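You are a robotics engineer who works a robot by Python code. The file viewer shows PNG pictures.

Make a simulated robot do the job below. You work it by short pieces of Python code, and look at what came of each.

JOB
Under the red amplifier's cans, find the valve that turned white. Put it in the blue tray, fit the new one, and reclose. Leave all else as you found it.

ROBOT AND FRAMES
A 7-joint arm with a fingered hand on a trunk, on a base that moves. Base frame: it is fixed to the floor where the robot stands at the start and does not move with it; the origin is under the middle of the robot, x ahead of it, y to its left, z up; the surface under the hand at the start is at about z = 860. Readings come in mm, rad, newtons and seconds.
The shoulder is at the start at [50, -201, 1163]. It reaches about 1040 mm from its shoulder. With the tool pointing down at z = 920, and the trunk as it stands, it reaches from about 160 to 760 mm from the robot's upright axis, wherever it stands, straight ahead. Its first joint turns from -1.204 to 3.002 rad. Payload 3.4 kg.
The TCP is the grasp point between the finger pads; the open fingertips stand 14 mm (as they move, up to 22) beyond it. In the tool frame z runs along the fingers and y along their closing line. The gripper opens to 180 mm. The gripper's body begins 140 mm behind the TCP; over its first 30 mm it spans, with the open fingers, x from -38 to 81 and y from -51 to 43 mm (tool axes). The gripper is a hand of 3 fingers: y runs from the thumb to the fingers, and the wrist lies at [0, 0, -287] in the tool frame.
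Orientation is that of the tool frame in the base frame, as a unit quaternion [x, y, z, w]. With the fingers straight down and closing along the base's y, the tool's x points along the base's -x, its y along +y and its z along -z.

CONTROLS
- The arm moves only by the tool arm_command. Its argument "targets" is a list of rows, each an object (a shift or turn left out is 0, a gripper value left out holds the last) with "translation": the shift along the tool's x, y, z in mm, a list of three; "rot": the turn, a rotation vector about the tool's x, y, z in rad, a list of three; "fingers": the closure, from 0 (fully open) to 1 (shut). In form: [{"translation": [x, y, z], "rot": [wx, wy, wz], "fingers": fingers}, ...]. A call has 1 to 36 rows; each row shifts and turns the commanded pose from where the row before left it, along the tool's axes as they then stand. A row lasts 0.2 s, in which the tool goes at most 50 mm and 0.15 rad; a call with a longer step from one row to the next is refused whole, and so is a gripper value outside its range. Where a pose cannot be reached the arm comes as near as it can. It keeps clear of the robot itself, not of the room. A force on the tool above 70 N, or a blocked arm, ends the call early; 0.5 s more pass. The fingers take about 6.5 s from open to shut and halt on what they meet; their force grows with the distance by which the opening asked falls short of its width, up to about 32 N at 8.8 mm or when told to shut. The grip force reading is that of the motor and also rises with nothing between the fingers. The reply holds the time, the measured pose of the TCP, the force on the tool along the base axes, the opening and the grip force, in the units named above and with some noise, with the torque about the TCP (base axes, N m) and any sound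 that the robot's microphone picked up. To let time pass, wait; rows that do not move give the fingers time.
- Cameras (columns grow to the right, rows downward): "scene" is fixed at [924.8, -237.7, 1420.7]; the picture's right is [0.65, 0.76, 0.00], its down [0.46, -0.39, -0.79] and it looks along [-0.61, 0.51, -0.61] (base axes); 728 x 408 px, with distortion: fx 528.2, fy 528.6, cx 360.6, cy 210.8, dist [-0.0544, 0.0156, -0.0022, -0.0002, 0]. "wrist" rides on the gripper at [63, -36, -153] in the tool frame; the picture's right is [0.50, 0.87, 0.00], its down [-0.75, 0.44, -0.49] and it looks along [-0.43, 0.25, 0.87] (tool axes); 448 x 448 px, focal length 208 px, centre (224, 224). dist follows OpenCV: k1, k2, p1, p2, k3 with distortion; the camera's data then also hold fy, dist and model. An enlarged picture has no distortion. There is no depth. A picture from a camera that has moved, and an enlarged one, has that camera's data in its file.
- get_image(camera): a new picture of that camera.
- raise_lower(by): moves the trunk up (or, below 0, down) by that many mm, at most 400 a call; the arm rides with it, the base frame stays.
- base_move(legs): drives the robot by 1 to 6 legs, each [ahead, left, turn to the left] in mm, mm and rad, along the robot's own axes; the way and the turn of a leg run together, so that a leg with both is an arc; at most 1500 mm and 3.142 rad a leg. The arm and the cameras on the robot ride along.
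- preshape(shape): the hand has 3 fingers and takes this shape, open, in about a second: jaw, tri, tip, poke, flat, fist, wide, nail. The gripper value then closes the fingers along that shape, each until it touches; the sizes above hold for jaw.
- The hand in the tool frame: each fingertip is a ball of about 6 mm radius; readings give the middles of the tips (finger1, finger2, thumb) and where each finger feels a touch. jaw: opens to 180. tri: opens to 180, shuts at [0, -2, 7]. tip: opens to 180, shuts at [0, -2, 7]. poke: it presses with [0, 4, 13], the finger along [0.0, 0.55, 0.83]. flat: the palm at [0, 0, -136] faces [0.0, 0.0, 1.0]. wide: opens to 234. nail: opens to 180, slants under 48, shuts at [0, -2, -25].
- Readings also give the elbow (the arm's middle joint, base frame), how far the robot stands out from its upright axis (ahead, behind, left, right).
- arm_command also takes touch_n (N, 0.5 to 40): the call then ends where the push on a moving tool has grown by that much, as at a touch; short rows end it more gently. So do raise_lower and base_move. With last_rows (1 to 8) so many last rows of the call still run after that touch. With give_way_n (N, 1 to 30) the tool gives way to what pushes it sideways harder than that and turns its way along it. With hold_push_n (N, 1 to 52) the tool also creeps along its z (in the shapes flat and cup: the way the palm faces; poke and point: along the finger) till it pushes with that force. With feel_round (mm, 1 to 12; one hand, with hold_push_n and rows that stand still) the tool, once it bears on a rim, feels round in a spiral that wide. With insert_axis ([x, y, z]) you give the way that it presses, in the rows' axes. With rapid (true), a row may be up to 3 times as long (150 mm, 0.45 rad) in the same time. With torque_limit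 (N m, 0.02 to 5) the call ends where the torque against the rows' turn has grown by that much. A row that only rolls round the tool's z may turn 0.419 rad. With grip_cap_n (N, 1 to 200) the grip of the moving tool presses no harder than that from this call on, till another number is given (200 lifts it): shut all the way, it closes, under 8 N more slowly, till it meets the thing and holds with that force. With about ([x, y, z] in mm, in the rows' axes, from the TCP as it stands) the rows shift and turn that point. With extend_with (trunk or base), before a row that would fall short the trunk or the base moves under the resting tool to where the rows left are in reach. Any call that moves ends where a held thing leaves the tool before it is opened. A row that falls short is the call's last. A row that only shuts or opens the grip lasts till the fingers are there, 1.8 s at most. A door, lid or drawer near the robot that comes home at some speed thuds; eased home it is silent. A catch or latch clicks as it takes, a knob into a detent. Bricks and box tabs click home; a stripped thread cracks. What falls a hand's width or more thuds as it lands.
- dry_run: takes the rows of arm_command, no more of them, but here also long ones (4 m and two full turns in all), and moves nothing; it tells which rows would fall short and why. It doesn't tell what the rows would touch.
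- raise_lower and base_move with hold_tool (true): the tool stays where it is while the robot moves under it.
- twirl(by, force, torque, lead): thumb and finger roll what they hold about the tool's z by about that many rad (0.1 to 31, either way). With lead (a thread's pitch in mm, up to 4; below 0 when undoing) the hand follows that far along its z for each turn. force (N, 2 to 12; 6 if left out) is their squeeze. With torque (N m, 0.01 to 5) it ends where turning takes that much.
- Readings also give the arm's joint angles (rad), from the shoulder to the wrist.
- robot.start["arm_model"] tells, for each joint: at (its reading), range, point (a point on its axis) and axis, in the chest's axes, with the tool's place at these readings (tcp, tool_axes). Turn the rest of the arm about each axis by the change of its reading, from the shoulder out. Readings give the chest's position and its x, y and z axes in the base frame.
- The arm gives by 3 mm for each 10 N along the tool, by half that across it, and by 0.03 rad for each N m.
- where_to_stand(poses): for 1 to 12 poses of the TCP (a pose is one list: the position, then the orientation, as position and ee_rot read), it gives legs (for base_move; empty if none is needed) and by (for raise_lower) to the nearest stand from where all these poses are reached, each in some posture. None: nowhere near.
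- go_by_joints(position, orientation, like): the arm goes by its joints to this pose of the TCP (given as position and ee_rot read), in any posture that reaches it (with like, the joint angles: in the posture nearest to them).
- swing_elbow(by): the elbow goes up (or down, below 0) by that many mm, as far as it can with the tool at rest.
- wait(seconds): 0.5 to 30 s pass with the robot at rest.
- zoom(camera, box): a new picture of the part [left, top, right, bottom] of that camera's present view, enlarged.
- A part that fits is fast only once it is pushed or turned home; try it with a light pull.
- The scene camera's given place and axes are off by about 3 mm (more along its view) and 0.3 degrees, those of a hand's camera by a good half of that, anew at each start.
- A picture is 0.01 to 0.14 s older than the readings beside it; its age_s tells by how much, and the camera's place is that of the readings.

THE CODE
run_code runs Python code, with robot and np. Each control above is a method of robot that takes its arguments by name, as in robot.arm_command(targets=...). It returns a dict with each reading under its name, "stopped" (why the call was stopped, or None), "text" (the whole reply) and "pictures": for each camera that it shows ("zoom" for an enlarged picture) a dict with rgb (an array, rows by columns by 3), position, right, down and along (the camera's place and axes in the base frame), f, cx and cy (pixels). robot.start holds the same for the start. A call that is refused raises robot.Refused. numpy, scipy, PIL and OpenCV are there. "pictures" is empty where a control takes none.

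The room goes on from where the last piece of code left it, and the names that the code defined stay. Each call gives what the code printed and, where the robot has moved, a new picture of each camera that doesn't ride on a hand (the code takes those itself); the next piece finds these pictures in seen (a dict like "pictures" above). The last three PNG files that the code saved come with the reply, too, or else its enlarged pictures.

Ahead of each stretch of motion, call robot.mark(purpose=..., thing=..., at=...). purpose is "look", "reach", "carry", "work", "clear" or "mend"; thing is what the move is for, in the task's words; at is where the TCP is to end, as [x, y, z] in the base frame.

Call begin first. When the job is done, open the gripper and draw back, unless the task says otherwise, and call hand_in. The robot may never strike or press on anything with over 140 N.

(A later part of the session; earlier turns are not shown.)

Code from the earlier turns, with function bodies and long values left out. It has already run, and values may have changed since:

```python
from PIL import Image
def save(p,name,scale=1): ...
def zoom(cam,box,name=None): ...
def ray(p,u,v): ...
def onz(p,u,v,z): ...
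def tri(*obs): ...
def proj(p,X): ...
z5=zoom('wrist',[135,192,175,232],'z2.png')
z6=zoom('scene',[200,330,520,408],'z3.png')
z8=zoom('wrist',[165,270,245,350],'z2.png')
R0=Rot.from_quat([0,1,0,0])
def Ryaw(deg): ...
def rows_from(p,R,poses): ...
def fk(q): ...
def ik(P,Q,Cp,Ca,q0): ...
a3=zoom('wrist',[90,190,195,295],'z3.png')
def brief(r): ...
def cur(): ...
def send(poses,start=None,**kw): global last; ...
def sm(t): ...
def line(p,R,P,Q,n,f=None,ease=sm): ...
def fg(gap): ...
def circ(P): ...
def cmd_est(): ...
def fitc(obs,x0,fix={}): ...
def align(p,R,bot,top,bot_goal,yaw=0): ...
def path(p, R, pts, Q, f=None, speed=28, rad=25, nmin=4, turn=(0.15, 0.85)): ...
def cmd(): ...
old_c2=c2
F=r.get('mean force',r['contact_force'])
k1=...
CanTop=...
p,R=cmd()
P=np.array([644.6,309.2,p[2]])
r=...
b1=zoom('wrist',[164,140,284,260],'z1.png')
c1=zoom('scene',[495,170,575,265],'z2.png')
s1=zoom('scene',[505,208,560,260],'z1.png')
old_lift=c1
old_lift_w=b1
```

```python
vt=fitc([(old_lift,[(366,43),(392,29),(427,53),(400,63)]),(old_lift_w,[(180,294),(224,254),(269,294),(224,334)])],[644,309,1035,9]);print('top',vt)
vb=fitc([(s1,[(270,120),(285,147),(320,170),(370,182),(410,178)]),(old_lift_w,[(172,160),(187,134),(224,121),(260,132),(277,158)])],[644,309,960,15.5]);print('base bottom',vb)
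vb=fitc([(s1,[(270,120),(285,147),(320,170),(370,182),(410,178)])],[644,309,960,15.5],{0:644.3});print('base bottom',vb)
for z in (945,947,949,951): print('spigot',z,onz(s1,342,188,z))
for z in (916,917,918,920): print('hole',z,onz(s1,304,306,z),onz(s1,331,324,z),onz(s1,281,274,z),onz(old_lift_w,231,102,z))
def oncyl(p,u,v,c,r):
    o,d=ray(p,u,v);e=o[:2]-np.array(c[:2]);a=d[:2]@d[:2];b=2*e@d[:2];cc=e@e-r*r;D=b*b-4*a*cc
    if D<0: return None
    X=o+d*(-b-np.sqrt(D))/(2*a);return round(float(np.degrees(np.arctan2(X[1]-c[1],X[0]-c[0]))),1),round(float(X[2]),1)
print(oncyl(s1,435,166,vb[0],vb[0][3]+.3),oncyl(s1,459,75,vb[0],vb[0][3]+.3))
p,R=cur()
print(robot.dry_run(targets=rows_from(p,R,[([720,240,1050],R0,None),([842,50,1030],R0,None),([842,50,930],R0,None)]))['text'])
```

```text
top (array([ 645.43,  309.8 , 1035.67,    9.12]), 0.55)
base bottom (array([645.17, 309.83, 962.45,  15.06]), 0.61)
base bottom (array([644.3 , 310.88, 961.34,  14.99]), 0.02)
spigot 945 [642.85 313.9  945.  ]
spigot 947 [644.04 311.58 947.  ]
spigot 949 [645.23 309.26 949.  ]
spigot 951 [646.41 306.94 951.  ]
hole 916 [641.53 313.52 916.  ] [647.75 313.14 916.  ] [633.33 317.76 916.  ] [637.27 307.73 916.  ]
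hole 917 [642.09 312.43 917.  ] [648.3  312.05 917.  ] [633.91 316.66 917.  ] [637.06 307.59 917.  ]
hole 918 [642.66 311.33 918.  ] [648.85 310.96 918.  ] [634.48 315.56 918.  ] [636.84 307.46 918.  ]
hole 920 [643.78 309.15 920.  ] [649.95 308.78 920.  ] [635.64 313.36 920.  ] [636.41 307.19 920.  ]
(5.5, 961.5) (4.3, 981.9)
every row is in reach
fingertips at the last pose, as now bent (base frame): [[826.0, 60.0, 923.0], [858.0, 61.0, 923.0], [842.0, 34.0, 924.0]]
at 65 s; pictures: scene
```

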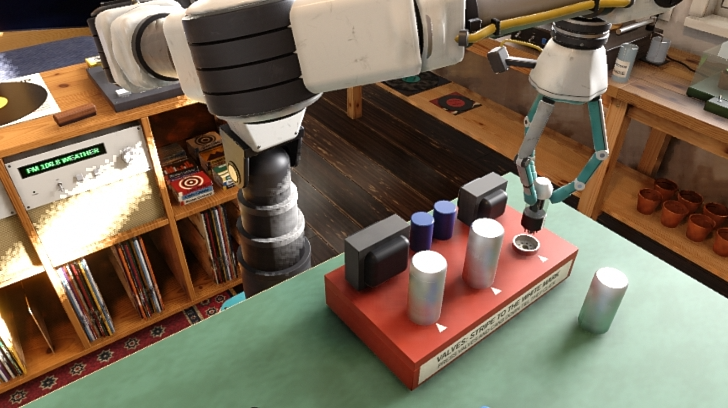

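```python
robot.mark(purpose='carry',thing='white valve',at=[842,50,934])
p,R=cmd()
T=np.array([842,50,943.])
r=send(path(p,R,[[728,262,1040],[842,50,1020],T],R,rad=60,speed=38),start=(p,R))
r=send(line(T,R,T+[0,0,-16],R,12,ease=lambda t:t),start=(T,R),touch_n=2.0)
print(r['text'])
b1=zoom('wrist',[164,140,284,260],'z1.png')
w2=robot.get_image(camera='wrist')['pictures']['wrist'];save(w2,'w.png',2)
```

```text
{'time_s': 68.6, 'position': [839.7, 48.9, 942.3], 'ee_rot': [-0.003, 1.0, 0.0, 0.0], 'contact_force': [0.4, 0.9, -1.0], 'torque': [0.01, -0.01, -0.02], 'finger_gap': 26.1, 'grip_force': 11.4, 'fingertips': [[15.8, 8.7, 7.0], [-15.6, 10.6, 7.2], [0.1, -16.8, 6.2]], 'stopped': None} {'touch': [[13.3, 8.5, 6.6], [-13.2, 9.5, 7.0], [-0.4, -12.7, 5.9]], 'joint angles': [1.806, 0.424, -1.634, 0.904, -1.471, 1.63, 2.044], "joints allow a turn about the tool's z of": [0.873, -4.887]}
{'time_s': 70.7, 'position': [840.4, 49.8, 937.5], 'ee_rot': [-0.003, 1.0, 0.0, 0.0], 'contact_force': [0.4, -0.1, 0.3], 'torque': [-0.01, 0.01, -0.02], 'finger_gap': 26.3, 'grip_force': 8.7, 'fingertips': [[15.8, 8.7, 7.0], [-15.6, 10.6, 7.2], [0.1, -16.8, 6.2]], 'stopped': "stopped in row 8: the force on the tool changed by as much as was asked; the commanded pose now lies on the row's line, as far along as the tool got"} {'touch': [[13.8, 8.3, 7.5], [-13.2, 8.6, 7.2], [-0.1, -13.1, 5.6]], 'joint angles': [1.798, 0.424, -1.635, 0.906, -1.475, 1.621, 2.046], "joints allow a turn about the tool's z of": [0.873, -4.887], 'stopped in row 8': "the force on the tool changed by as much as was asked; the commanded pose now lies on the row's line, as far along as the tool got"}
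time_s: 70.7
position: [840.4, 49.8, 937.5]
ee_rot: [-0.003, 1.0, 0.0, 0.0]
contact_force: [0.4, -0.1, 0.3]
torque: [-0.01, 0.01, -0.02]
finger_gap: 26.3
grip_force: 8.7
shape: jaw
fingertips: [[15.8, 8.7, 7.0], [-15.6, 10.6, 7.2], [0.1, -16.8, 6.2]]
touch: [[13.8, 8.3, 7.5], [-13.2, 8.6, 7.2], [-0.1, -13.1, 5.6]]
joint angles: [1.798, 0.424, -1.635, 0.906, -1.475, 1.621, 2.046]
elbow: [529.9, -148.5, 1204.7]
joints allow a turn about the tool's z of: [0.873, -4.887]
trunk travel left (down, up): [-270.0, 273.0]
robot x, y, heading: [116.7, 184.3, -0.003]
stands out: [798.0, 291.0, 263.0, 398.0]
chest position: [160.4, 187.3, 1164.4]
chest axes: [[0.9937, -0.0032, -0.1119], [0.0028, 1.0, -0.0037], [0.1119, 0.0033, 0.9937]]
stopped in row 8: the force on the tool changed by as much as was asked; the commanded pose now lies on the row's line, as far along as the tool got
at 71 s; pictures: scene, z1.png, w.png
```

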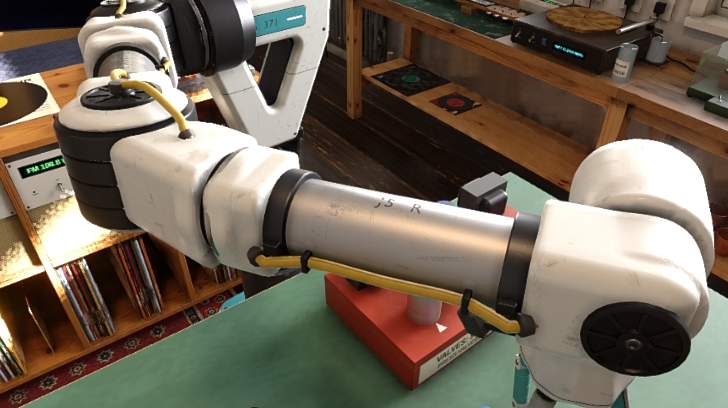

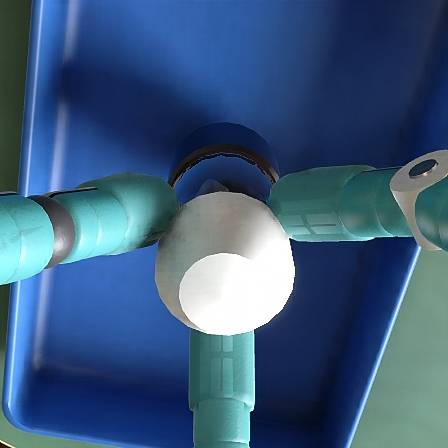

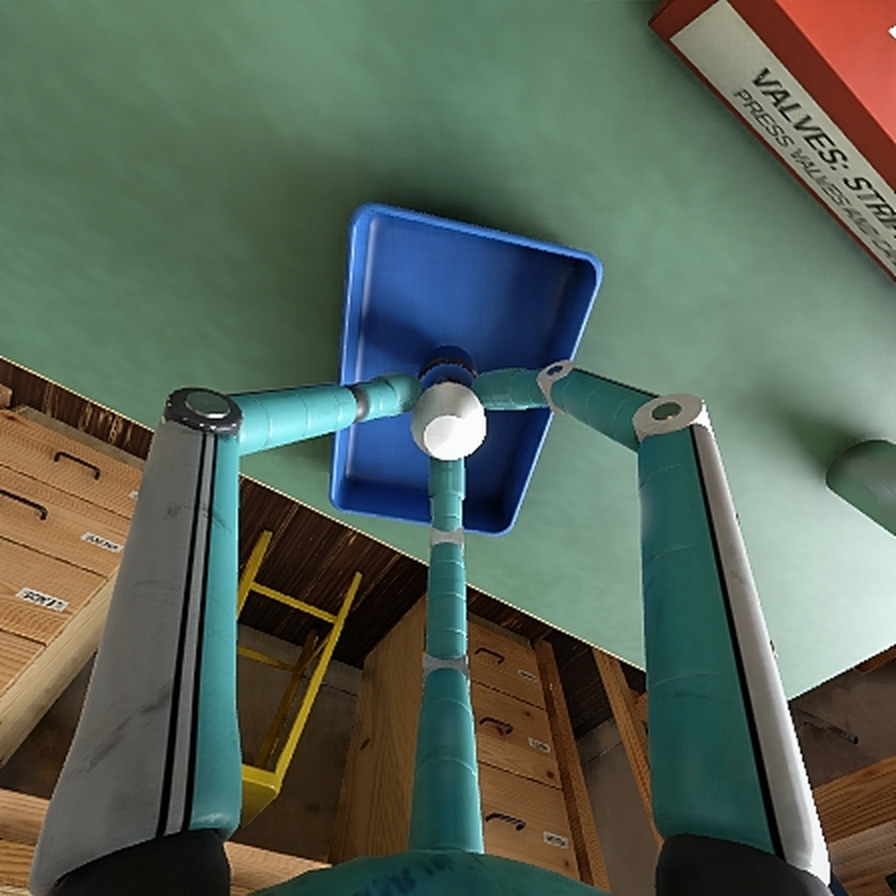

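```python
robot.mark(purpose='clear',thing='white valve',at=[840,50,1000])
p,R=cur()
r=send([(p,R,fg(52))])
t1=zoom('wrist',[144,110,304,270],'z1.png')
print(onz(z5,133,197,893),oncyl(z5,133,197,[637.8,-132.5],16))
```

```text
{'time_s': 72.1, 'position': [840.5, 49.9, 937.4], 'ee_rot': [-0.003, 1.0, 0.0, 0.0], 'contact_force': [0.9, 0.1, -0.5], 'torque': [-0.02, 0.0, -0.01], 'finger_gap': 50.4, 'grip_force': 0.0, 'fingertips': [[28.0, 16.1, 8.4], [-27.6, 15.6, 6.8], [0.0, -31.8, 8.3]], 'stopped': None} {'mean force': [0.01, 0.04, 0.36], 'joint angles': [1.798, 0.424, -1.635, 0.906, -1.475, 1.621, 2.046], "joints allow a turn about the tool's z of": [0.873, -4.887]}
[ 649.25 -146.41  893.  ] (-144.8, 932.6)
at 72 s; pictures: scene, z1.png
```

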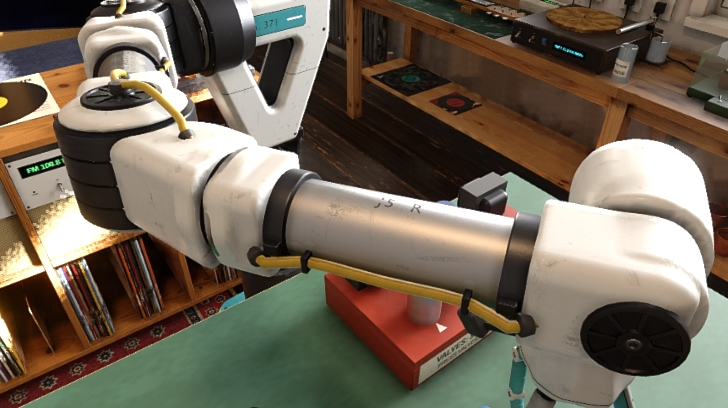

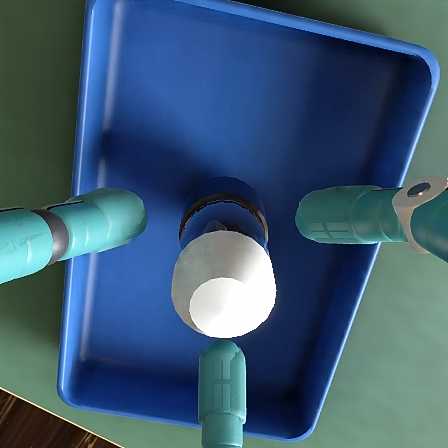

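```python
p,R=cmd();print(p)
N=np.array([637.8,-132.5]);QN=Ryaw(-40)
poses=path(p,R,[[p[0],p[1],1000],[*N,1000],[*N,972]],QN,rad=25,speed=38,turn=(0.3,0.9))
d=robot.dry_run(targets=rows_from(p,R,poses+[([*N,930],QN,None),([*N,1040],QN,None)]));print(d['text'])
if 'every row is in reach' in d['text']:
    robot.mark(purpose='reach',thing='new valve',at=[638,-132,932])
    r=send(poses,start=(p,R))
    n1=zoom('wrist',[174,130,274,230],'z1.png')
    n2=zoom('scene',[200,330,520,408],'z2.png')
    w2=robot.get_image(camera='wrist')['pictures']['wrist'];save(w2,'w.png',2)
```

```text
[841.2   49.57 935.83]
every row is in reach
fingertips at the last pose, as now bent (base frame): [[626.0, -102.0, 1032.0], [669.0, -138.0, 1033.0], [616.0, -157.0, 1032.0]]
{'time_s': 75.7, 'position': [637.4, -132.1, 971.9], 'ee_rot': [0.343, 0.939, 0.0, 0.001], 'contact_force': [-0.8, -0.4, -0.1], 'torque': [-0.01, 0.0, 0.05], 'finger_gap': 50.6, 'grip_force': 0.0, 'fingertips': [[28.0, 16.1, 8.4], [-27.6, 15.6, 6.8], [0.0, -31.8, 8.3]], 'stopped': None} {'joint angles': [1.927, 1.145, -1.635, 1.719, -1.445, 1.71, 2.848], "joints allow a turn about the tool's z of": [0.175, -5.76]}
at 76 s; pictures: scene, z1.png, z2.png, w.png
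```

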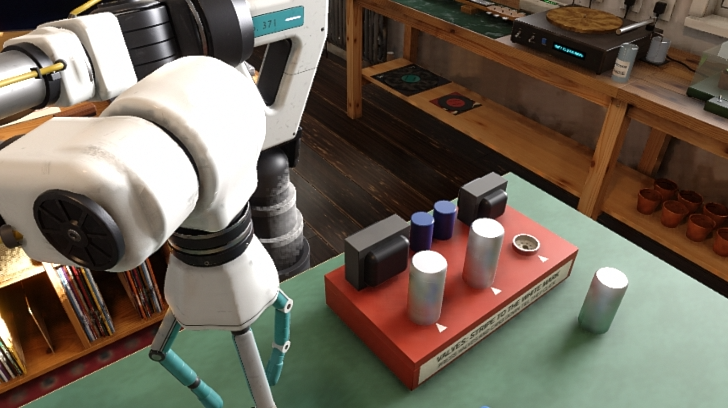

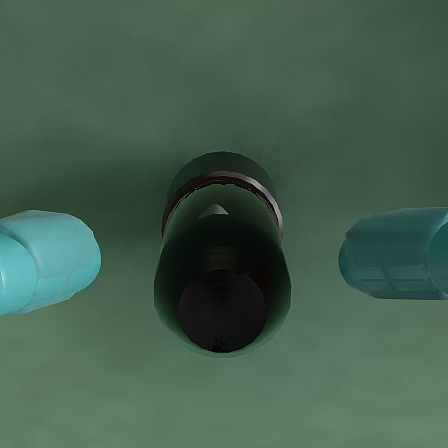

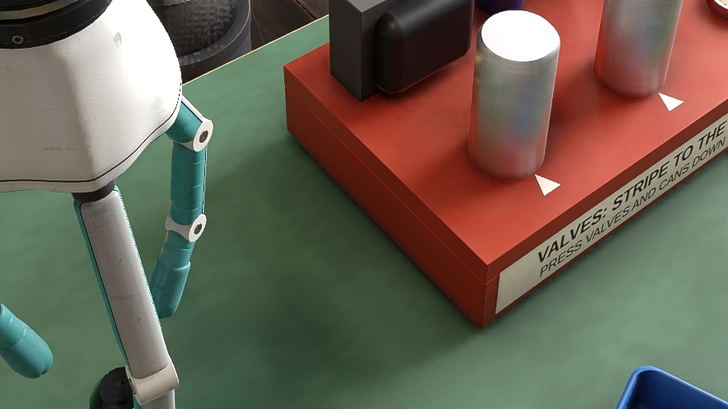

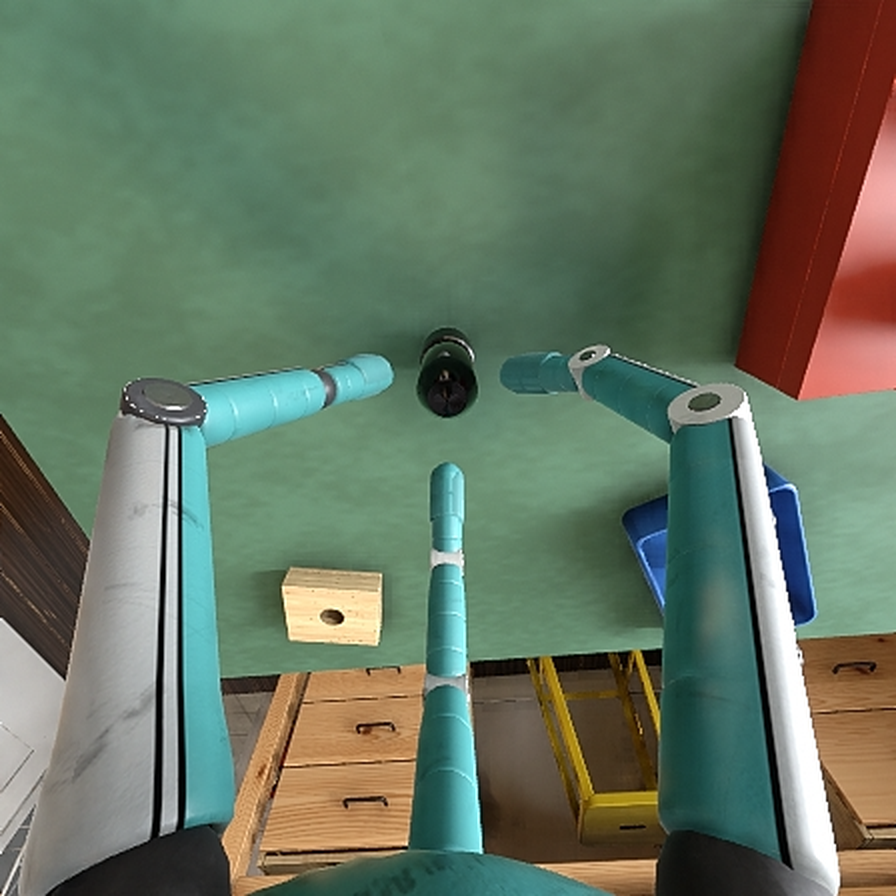

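```python
X,e=tri((n1,222,311),(z5,125,373),(z6,123,380));print(X,e)
c,rr=circ([onz(n1,u,v,950) for u,v in ((178,311),(222,269),(267,311),(222,353))]);print(c,rr)
p,R=cmd();print(p)
if np.linalg.norm(c-N)<2.5:
    P=np.array([*((c+N)/2),931])
    r=send(line(p,R,P,R,7,fg(42)),start=(p,R))
    n1=zoom('wrist',[164,140,284,260],'z1.png')
```

```text
[ 637.96 -132.89  950.29] [0.81, 0.73, 0.1]
[ 638.6  -133.63] 9.070410253027925
[ 637.11 -132.19  971.83]
{'time_s': 77.6, 'position': [638.4, -133.3, 929.8], 'ee_rot': [0.343, 0.939, 0.0, 0.001], 'contact_force': [-0.6, -1.3, -0.5], 'torque': [-0.02, -0.01, 0.0], 'finger_gap': 42.8, 'grip_force': 0.1, 'fingertips': [[24.3, 14.1, 8.0], [-23.2, 13.4, 7.6], [0.2, -27.2, 7.3]], 'stopped': None} {'joint angles': [1.859, 1.154, -1.653, 1.737, -1.485, 1.635, 2.848], "joints allow a turn about the tool's z of": [0.175, -5.76]}
at 78 s; pictures: scene, z1.png
```

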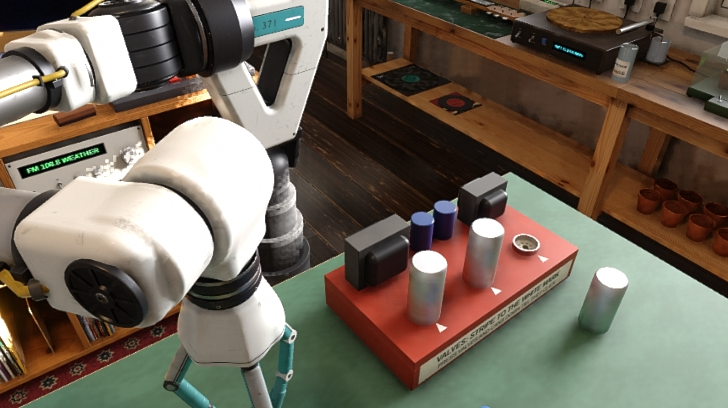

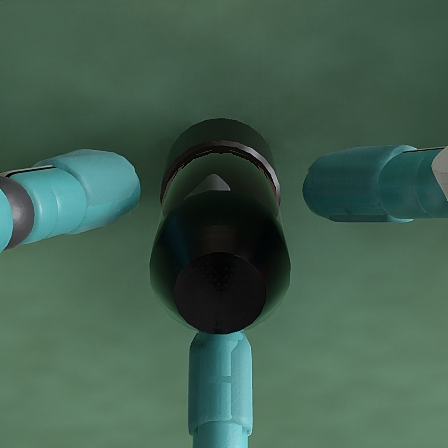

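```python
p,R=cur()
r=send([(p,R,1.0),(p,R,1.0)],grip_cap_n=12)
GN=cur()
n2=zoom('wrist',[164,140,284,260],'z3.png')
if len(r.get('touch',[]))==3 and 22<r['finger_gap']<31:
    robot.mark(purpose='carry',thing='new valve',at=[644,309,1012])
    p,R=cmd()
    H=np.array([644.2,308.8,1015.5]);QH=Ryaw(10)
    poses=path(p,R,[[p[0],p[1],1005],[712,50,1035],[715,255,1035],[652,305,1035],H],QH,rad=55,speed=36,turn=(0.2,0.75))
    print(len(poses))
    r=send(poses,start=(p,R))
    b1=zoom('wrist',[164,140,284,260],'z1.png')
    s3=zoom('scene',[505,208,560,260],'z2.png')
```

```text
{'time_s': 79.0, 'position': [638.6, -133.1, 929.6], 'ee_rot': [0.343, 0.939, 0.0, 0.001], 'contact_force': [0.8, 0.1, -0.8], 'torque': [0.01, -0.02, 0.0], 'finger_gap': 28.1, 'grip_force': 8.9, 'fingertips': [[16.5, 9.9, 7.1], [-14.8, 9.7, 5.5], [-0.1, -19.0, 5.5]], 'stopped': None} {'mean force': [-0.14, -0.06, 0.2], 'touch': [[13.5, 8.9, 7.4], [-10.5, 7.2, 7.3], [1.0, -14.9, 5.6]], 'joint angles': [1.859, 1.154, -1.653, 1.737, -1.485, 1.635, 2.85], "joints allow a turn about the tool's z of": [0.175, -5.76]}
23
{'time_s': 84.1, 'position': [645.4, 308.4, 1016.7], 'ee_rot': [-0.089, 0.996, 0.002, 0.0], 'contact_force': [0.5, 0.4, -0.5], 'torque': [0.0, 0.0, 0.02], 'finger_gap': 28.1, 'grip_force': 8.3, 'fingertips': [[16.5, 9.9, 7.1], [-14.8, 9.7, 5.5], [-0.1, -19.0, 5.5]], 'stopped': None} {'touch': [[13.4, 8.0, 7.3], [-11.5, 7.1, 7.0], [0.6, -15.2, 6.4]], 'joint angles': [1.922, 0.141, -1.534, 1.337, -1.353, 1.684, 2.604], "joints allow a turn about the tool's z of": [0.349, -5.585]}
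at 84 s; pictures: scene, z3.png, z1.png, z2.png
```

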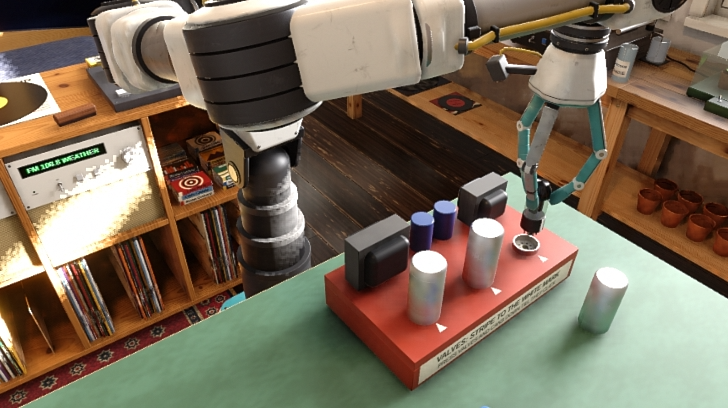

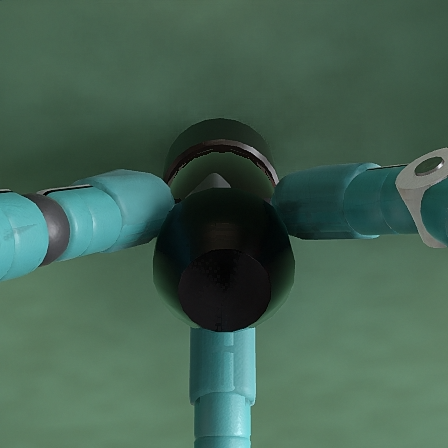

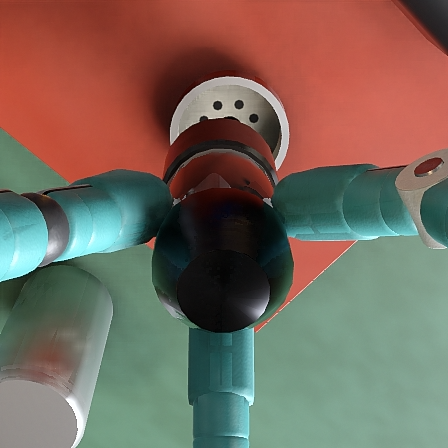

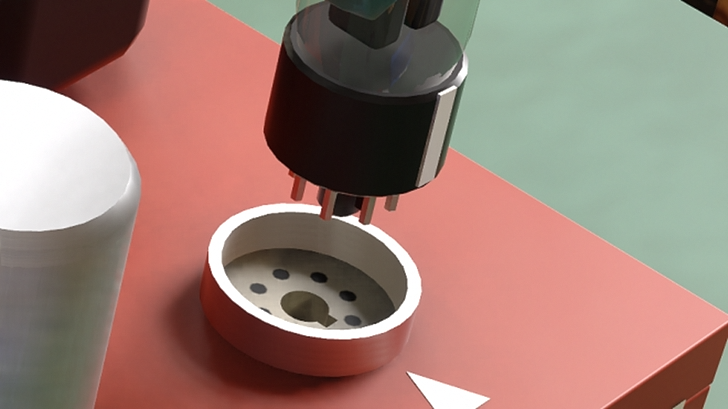

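```python
def crop(p,box,k,g=1.0):
    a=np.asarray(p['rgb']).astype(float)/255
    im=Image.fromarray((255*a**g).astype('uint8')).crop(box);return im.resize((im.width*k,im.height*k),Image.BICUBIC)
def side(ims,name):
    W=sum(i.width for i in ims);o=Image.new('RGB',(W,ims[0].height));x=0
    for i in ims:o.paste(i,(x,0));x+=i.width
    o.save(name)
s4=zoom('scene',[495,170,575,265])
side([crop(s1,(250,0,490,240),3,.7),crop(s3,(250,0,490,240),3,.7)],'z1.png')
side([crop(old_lift_w,(140,60,310,350),3,.6),crop(b1,(140,60,310,350),3,.6)],'z2.png')
side([crop(old_lift,(280,10,460,290),3,.7),crop(s4,(280,10,460,290),3,.7)],'z3.png')
```

```text
at 84 s; pictures: z1.png, z2.png, z3.png
```

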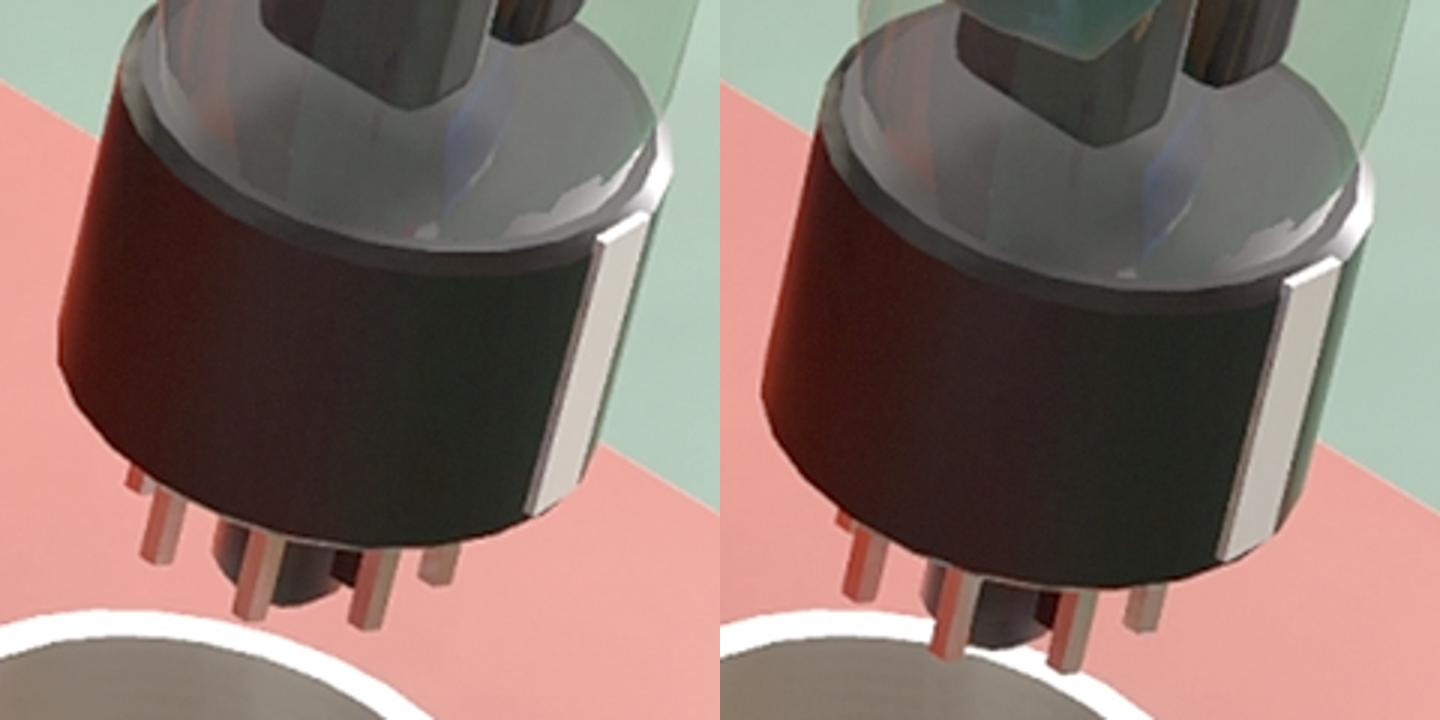

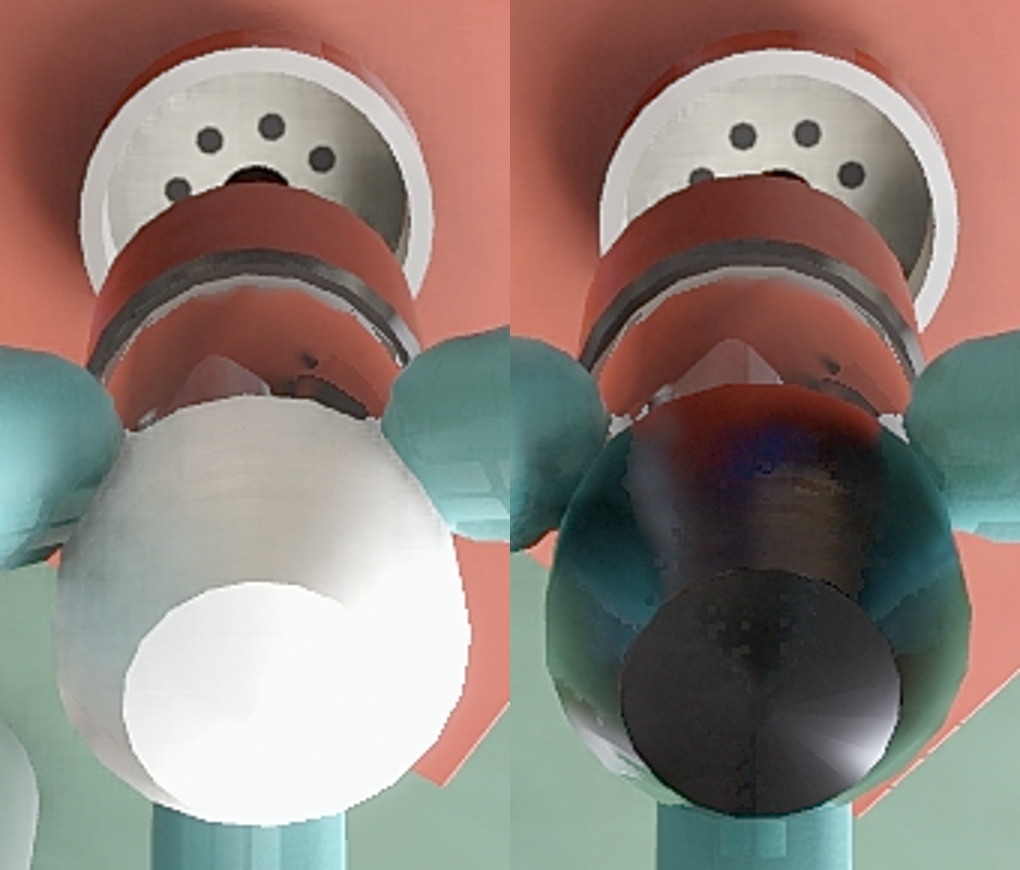

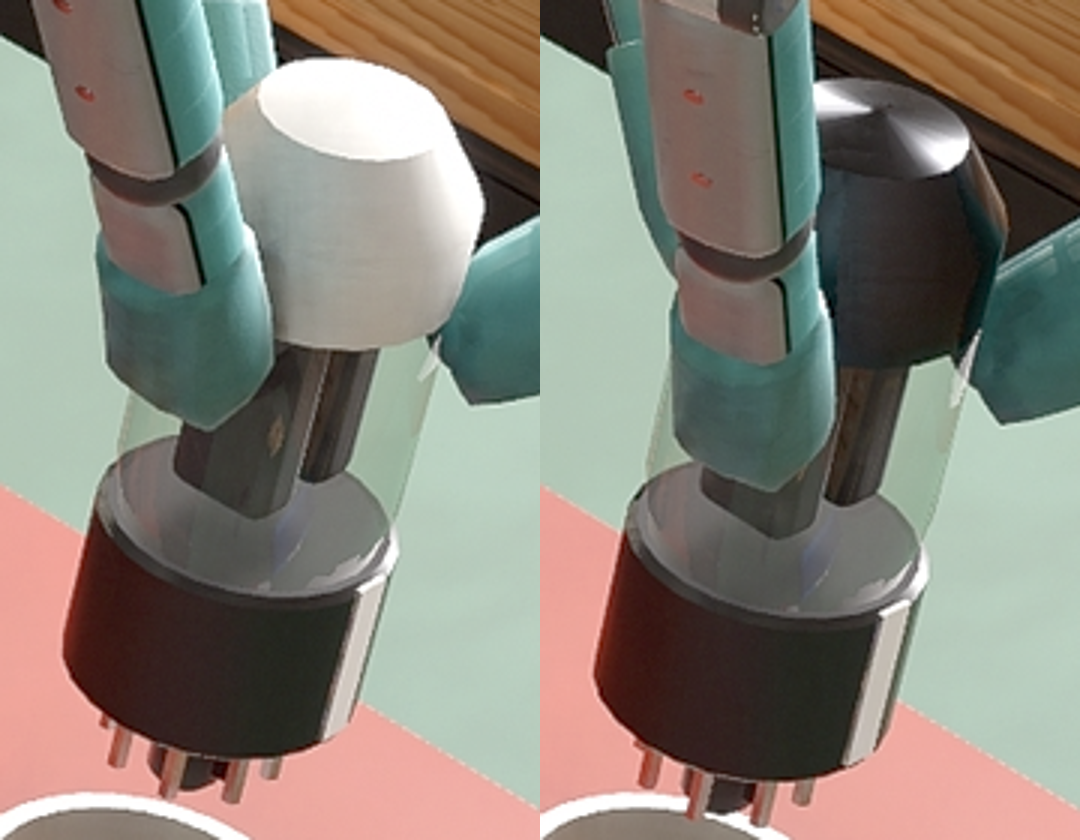

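```python
def ring(p,pts,az,z):
    P=np.array([onz(p,u,v,z)[:2] for u,v in pts]);w=P[:,0]+1j*P[:,1];m=np.exp(1j*np.radians(az))
    s=np.linalg.lstsq(np.c_[np.ones(len(m)),m],w,rcond=None)[0]
    return np.array([s[0].real,s[0].imag]),round(abs(s[1]),2),round(np.degrees(np.angle(s[1])),1),round(np.abs(s[0]+s[1]*m-w).max(),2)
cv=lambda pts,x0,y0,off=0:[((u-off)/3+x0,v/3+y0) for u,v in pts]
print('socket scene',ring(s1,[(352,321),(348,296),(318,277),(281,274),(258,288)],[22.5,67.5,112.5,157.5,202.5],920))
print('socket wrist old',ring(old_lift_w,cv([(322,159),(271,127),(210,140),(177,190)],140,60),[157.5,202.5,247.5,292.5],920))
print('socket wrist new',ring(b1,cv([(851,175),(807,133),(743,136),(701,180)],140,60,510),[157.5,202.5,247.5,292.5],920))
zo=920+1019.7-978.6; 
print('old pins',ring(s1,cv([(436,578),(366,623),(250,613),(157,557)],250,0),[22.5,-22.5,-67.5,-112.5],zo-10))
for z in (959,960,961,962,963):
    print(z,'new pins',ring(s3,cv([(1141,625),(1064,666),(947,653),(861,595)],250,0,720),[22.5,-22.5,-67.5,-112.5],z-10))
ob=fitc([(s1,cv([(59,358),(75,405),(115,455),(200,507),(300,538),(400,547),(490,532)],250,0)),(old_lift_w,cv([(104,285),(130,238),(190,195),(255,183),(325,195),(380,238),(405,283)],140,60))],[644,309,960,15.5]);print('old base',ob)
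nb=fitc([(s3,cv([(762,395),(777,445),(815,492),(900,547),(1000,578),(1100,588),(1190,575)],250,0,720)),(b1,cv([(597,275),(622,230),(685,186),(750,174),(820,188),(875,228),(902,275)],140,60,510))],[644,309,960,15.5]);print('new base',nb)
ot=fitc([(old_lift,cv([(257,97),(325,57),(441,122),(375,160)],280,10)),(old_lift_w,cv([(122,705),(260,582),(262,826),(160,615)],140,60))],[644,309,1035,9]);print('old top',ot)
nt=fitc([(s4,cv([(860,78),(940,100),(970,140),(905,178),(830,165)],280,10,540)),(b1,cv([(621,695),(760,568),(902,695),(760,816)],140,60,510))],[644,309,1035,9]);print('new top',nt)
print(cur()[0],cmd()[0])
```

```text
socket scene (array([643.55, 309.62]), np.float64(8.79), np.float64(-3.3), np.float64(0.15))
socket wrist old (array([644.84, 309.93]), np.float64(8.78), np.float64(-2.8), np.float64(0.09))
socket wrist new (array([645.65, 309.97]), np.float64(8.76), np.float64(-3.0), np.float64(0.11))
old pins (array([645.17, 309.97]), np.float64(8.74), np.float64(-2.1), np.float64(0.08))
959 new pins (array([645.77, 308.47]), np.float64(8.72), np.float64(-5.2), np.float64(0.08))
960 new pins (array([646.36, 307.31]), np.float64(8.7), np.float64(-5.2), np.float64(0.08))
961 new pins (array([646.95, 306.15]), np.float64(8.69), np.float64(-5.2), np.float64(0.08))
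962 new pins (array([647.54, 305.  ]), np.float64(8.67), np.float64(-5.2), np.float64(0.08))
963 new pins (array([648.13, 303.84]), np.float64(8.65), np.float64(-5.2), np.float64(0.08))
old base (array([644.98, 309.82, 961.96,  14.69]), 0.54)
new base (array([646.31, 306.75, 961.05,  14.39]), 0.8)
old top (array([ 645.41,  310.03, 1035.58,    9.14]), 0.82)
new top (array([ 645.82,  307.53, 1034.3 ,    9.1 ]), 0.6)
[ 645.4  308.4 1016.7] [ 644.83  308.41 1016.3 ]
at 84 s; pictures: scene
```

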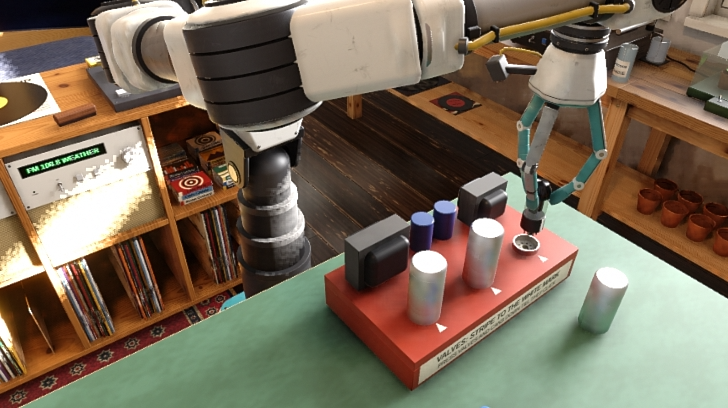

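```python
p,R=cur();pc,_=cmd()
bot=np.array([646.3,307.0,960.3])
P,Q=align(p,R,bot,[645.85,307.55,1034.3],bot+[-2.2,1.8,-23.3],yaw=2.2);print(P)
r=send(line(pc,R,P,Q,6),start=(pc,R),touch_n=3)
b1=zoom('wrist',[184,150,264,230],'z1.png')
s3=zoom('scene',[505,208,560,260],'z2.png')
```

```text
[643.51 309.76 993.41]
{'time_s': 85.9, 'position': [644.4, 309.8, 994.1], 'ee_rot': [-0.104, 0.995, 0.003, -0.004], 'contact_force': [0.0, -0.3, -0.4], 'torque': [0.01, -0.01, 0.0], 'finger_gap': 28.0, 'grip_force': 9.8, 'fingertips': [[16.0, 10.1, 5.7], [-15.6, 8.2, 6.4], [-0.1, -19.0, 5.5]], 'stopped': None} {'touch': [[12.8, 7.8, 6.1], [-12.6, 5.8, 7.0], [0.8, -15.1, 5.8]], 'joint angles': [1.888, 0.143, -1.55, 1.353, -1.368, 1.658, 2.583], "joints allow a turn about the tool's z of": [0.524, -5.411]}
at 86 s; pictures: scene, z1.png, z2.png
```

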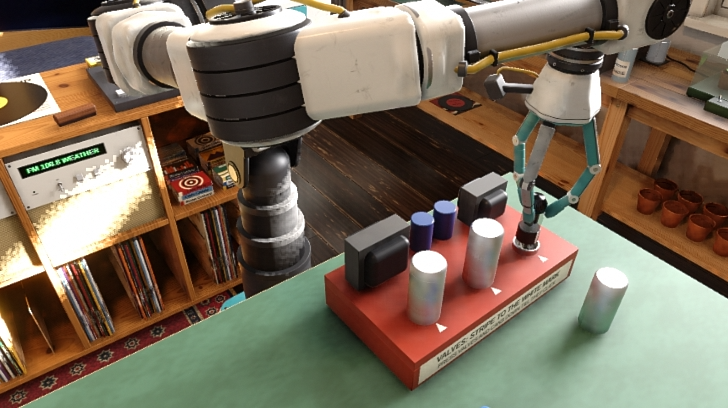

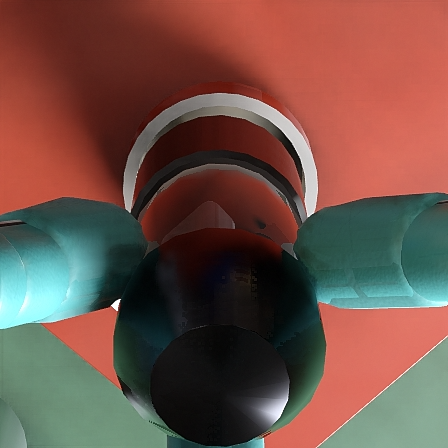

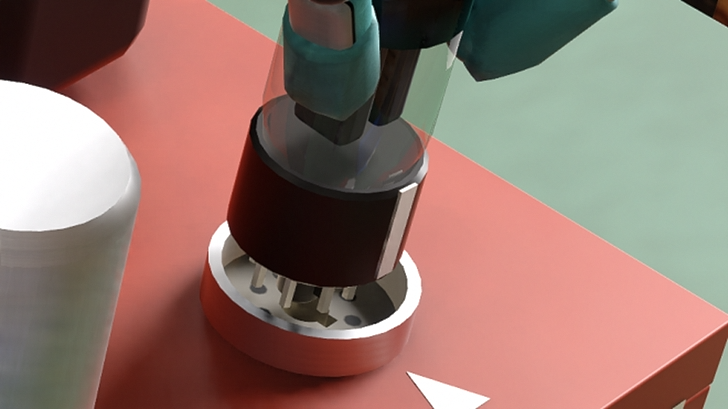

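```python
for z in (937,938): print(z,ring(s3,[(348,298),(322.5,310),(284,305),(256,285)],[22.5,-22.5,-67.5,-112.5],z-10))
print('collar',circ([onz(b1,u,v,928.7) for u,v in ((123,190),(135,143),(170,106),(220,92),(270,106),(305,143),(318,190))]))
print('base',fitc([(b1,[(143,162),(160,137),(190,120),(219,114),(250,121),(277,138),(294,162)])],[644,309,937.7,15],{2:937.7,3:14.6}))
side([crop(s3,(190,160,430,380),3,.7)],'z1.png')
side([crop(b1,(110,70,330,250),4,.6)],'z2.png')
```

```text
937 (array([643.  , 307.32]), np.float64(8.72), np.float64(-7.6), np.float64(0.2))
938 (array([643.57, 306.21]), np.float64(8.7), np.float64(-7.6), np.float64(0.2))
collar (array([643.48, 310.25]), np.float64(18.768850181527064))
base (array([641.78, 308.13, 937.7 ,  14.6 ]), 0.38)
at 86 s; pictures: z1.png, z2.png
```

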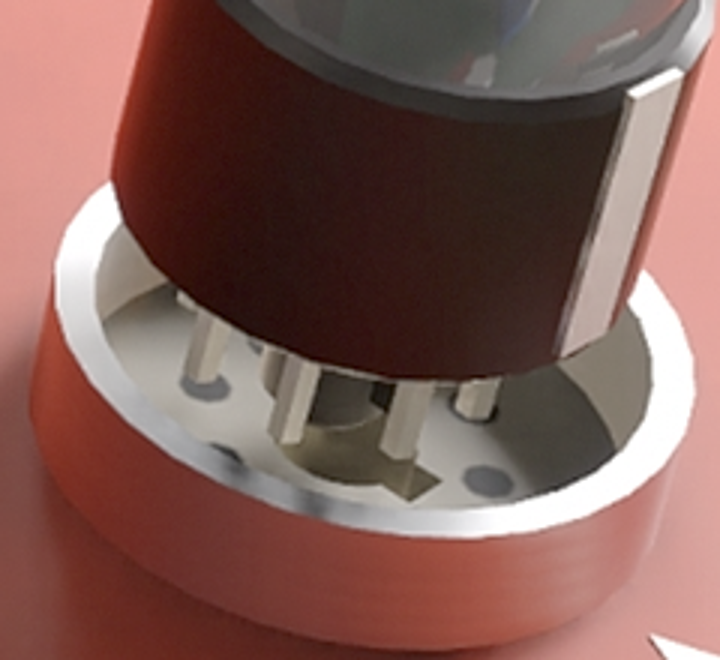

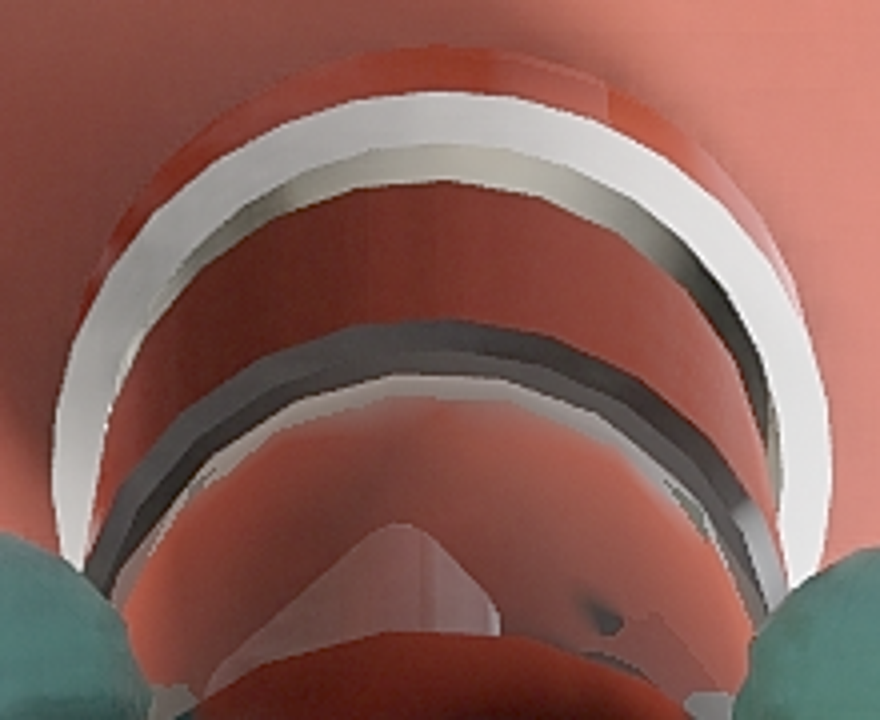

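```python
for z in (936,937,938): print(z,ring(s3,cv([(477,413),(398,451),(285,437),(201,375)],190,160),[22.5,-22.5,-67.5,-112.5],z-10))
c4=lambda pts:[(u/4+110,v/4+70) for u,v in pts]
print('collar',circ([onz(b1,u,v,928.7) for u,v in c4([(52,480),(95,305),(215,168),(440,92),(660,160),(785,300),(832,480)])]))
bp=c4([(135,365),(175,295),(250,235),(345,193),(445,181),(545,198),(640,248),(720,325)])
for z in (936,937,938): print('base',fitc([(b1,bp)],[644,309,z,15],{2:z,3:15}))
s4=zoom('scene',[495,170,575,265])
side([crop(s4,(260,60,440,380),3,.7)],'z1.png')
b2=zoom('wrist',[164,140,284,260]);side([crop(b2,(140,60,310,350),3,.6)],'z2.png')
```

```text
936 (array([642.53, 308.49]), np.float64(8.76), np.float64(-7.4), np.float64(0.1))
937 (array([643.1 , 307.39]), np.float64(8.74), np.float64(-7.4), np.float64(0.1))
938 (array([643.67, 306.29]), np.float64(8.73), np.float64(-7.4), np.float64(0.1))
collar (array([643.63, 310.43]), np.float64(18.79255484743704))
base (array([642.44, 308.84, 936.  ,  15.  ]), 0.44)
base (array([642.26, 308.68, 937.  ,  15.  ]), 0.4)
base (array([642.07, 308.51, 938.  ,  15.  ]), 0.37)
at 86 s; pictures: z1.png, z2.png
```

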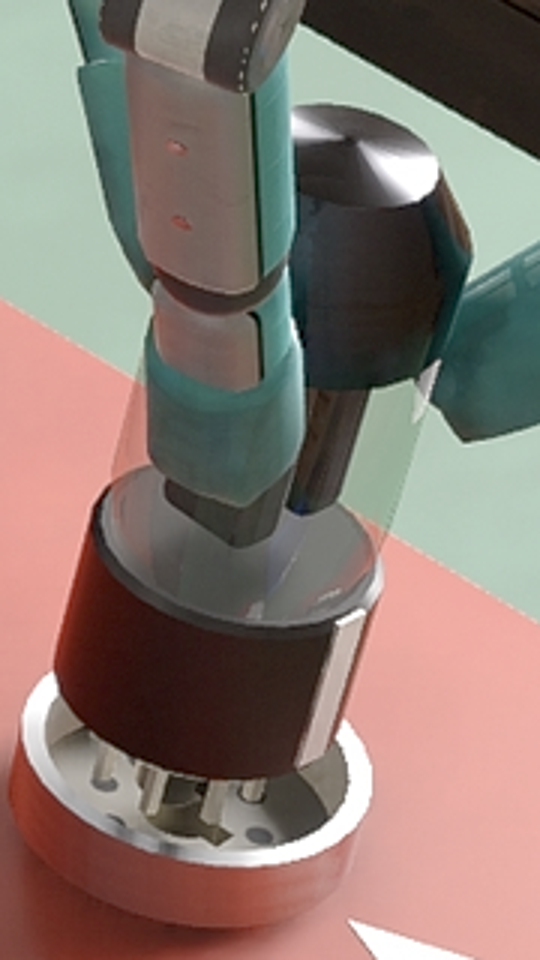

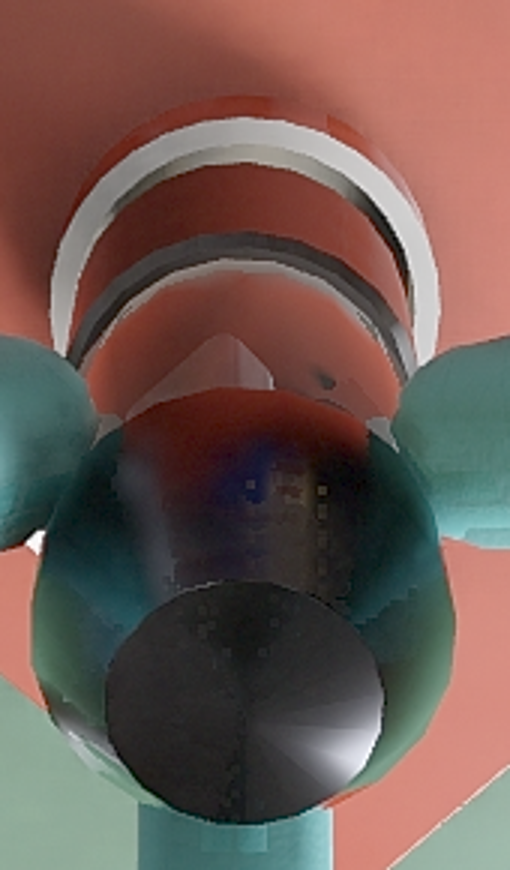

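```python
nt=fitc([(s4,cv([(330,102),(405,122),(439,168),(375,207),(300,193)],260,60)),(b2,cv([(105,703),(243,579),(383,703),(243,825)],140,60))],[644,309,1011,9]);print('new top',nt)
p,R=cur();pc,_=cmd();print(p,pc)
bot=np.array([642.6,308.6,936.3])
P,Q=align(p,R,bot,nt[0][:3],bot+[1.1,1.2,-1.5],yaw=4.3);print(P,np.degrees((Q*R.inv()).as_rotvec()))
P=P+0.5*(pc-p)
robot.mark(purpose='work',thing='new valve',at=[644,310,977])
poses=line(pc,R,P,Q,3)+line(P,Q,P+[0,0,-20],Q,16,ease=lambda t:t)
r=send(poses,start=(pc,R),touch_n=8)
b1=zoom('wrist',[184,150,264,230],'z1.png')
s3=zoom('scene',[495,195,565,265],'z2.png')
```

```text
new top (array([ 643.71,  309.46, 1010.33,    9.28]), 0.25)
[644.4 309.8 994.1] [643.23 309.82 993.33]
[644.59 310.39 992.63] [ 0.7  -0.83  4.3 ]
{'time_s': 90.0, 'position': [644.6, 310.9, 982.1], 'ee_rot': [-0.143, 0.99, 0.01, 0.003], 'contact_force': [0.7, 0.5, 0.7], 'torque': [-0.03, 0.0, -0.01], 'finger_gap': 28.1, 'grip_force': 11.9, 'fingertips': [[16.0, 10.1, 5.7], [-15.6, 8.2, 6.4], [0.0, -17.9, 5.9]], 'stopped': "stopped in row 18: the force on the tool changed by as much as was asked; the commanded pose now lies on the row's line, as far along as the tool got"} {'touch': [[13.1, 7.9, 6.3], [-10.7, 6.9, 6.9], [1.2, -15.0, 5.5]], 'joint angles': [1.869, 0.154, -1.552, 1.379, -1.393, 1.628, 2.517], "joints allow a turn about the tool's z of": [0.524, -5.411], 'stopped in row 18': "the force on the tool changed by as much as was asked; the commanded pose now lies on the row's line, as far along as the tool got"}
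at 90 s; pictures: scene, z1.png, z2.png
```

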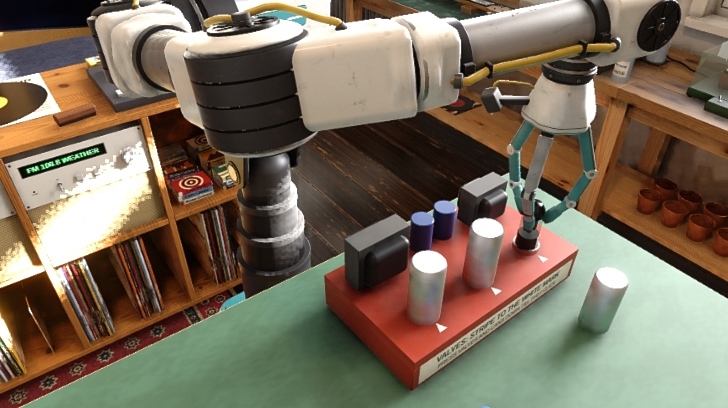

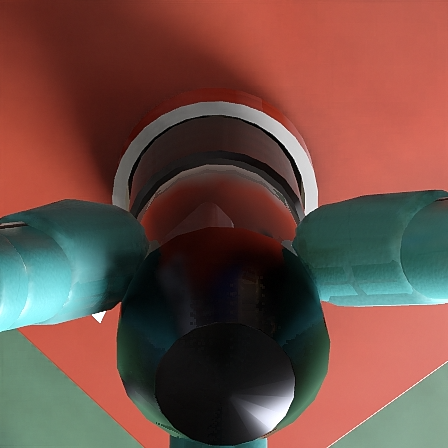

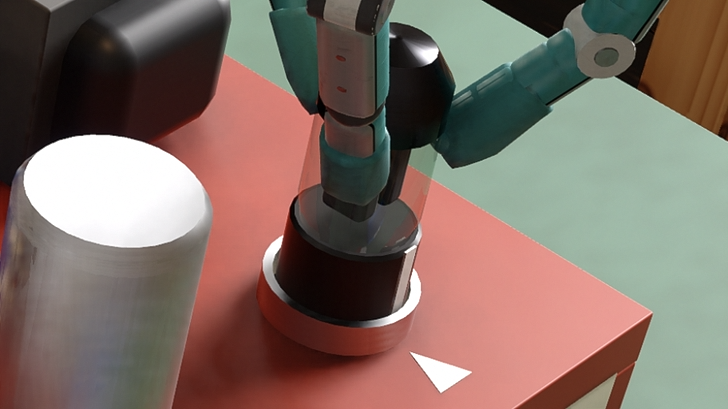

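```python
side([crop(old_c2,(250,10,470,370),3,.7),crop(s3,(250,10,470,370),3,.7)],'z1.png')
print('collar',circ([onz(b1,u,v,928.7) for u,v in ((112,203),(125,155),(160,117),(215,101),(270,117),(305,155),(318,203))]))
print('top',fitc([(s3,[(392,22),(425,32),(440,52),(410,67)]),(b1,[(154,384),(225,322),(296,384),(225,446)])],[644,309,1000,9]))
side([crop(b1,(100,80,340,448),3,.6)],'z2.png')
```

```text
collar (array([644.88, 309.59]), np.float64(18.716539668053134))
top (array([643.47, 309.48, 999.15,   9.05]), 0.37)
at 90 s; pictures: z1.png, z2.png
```

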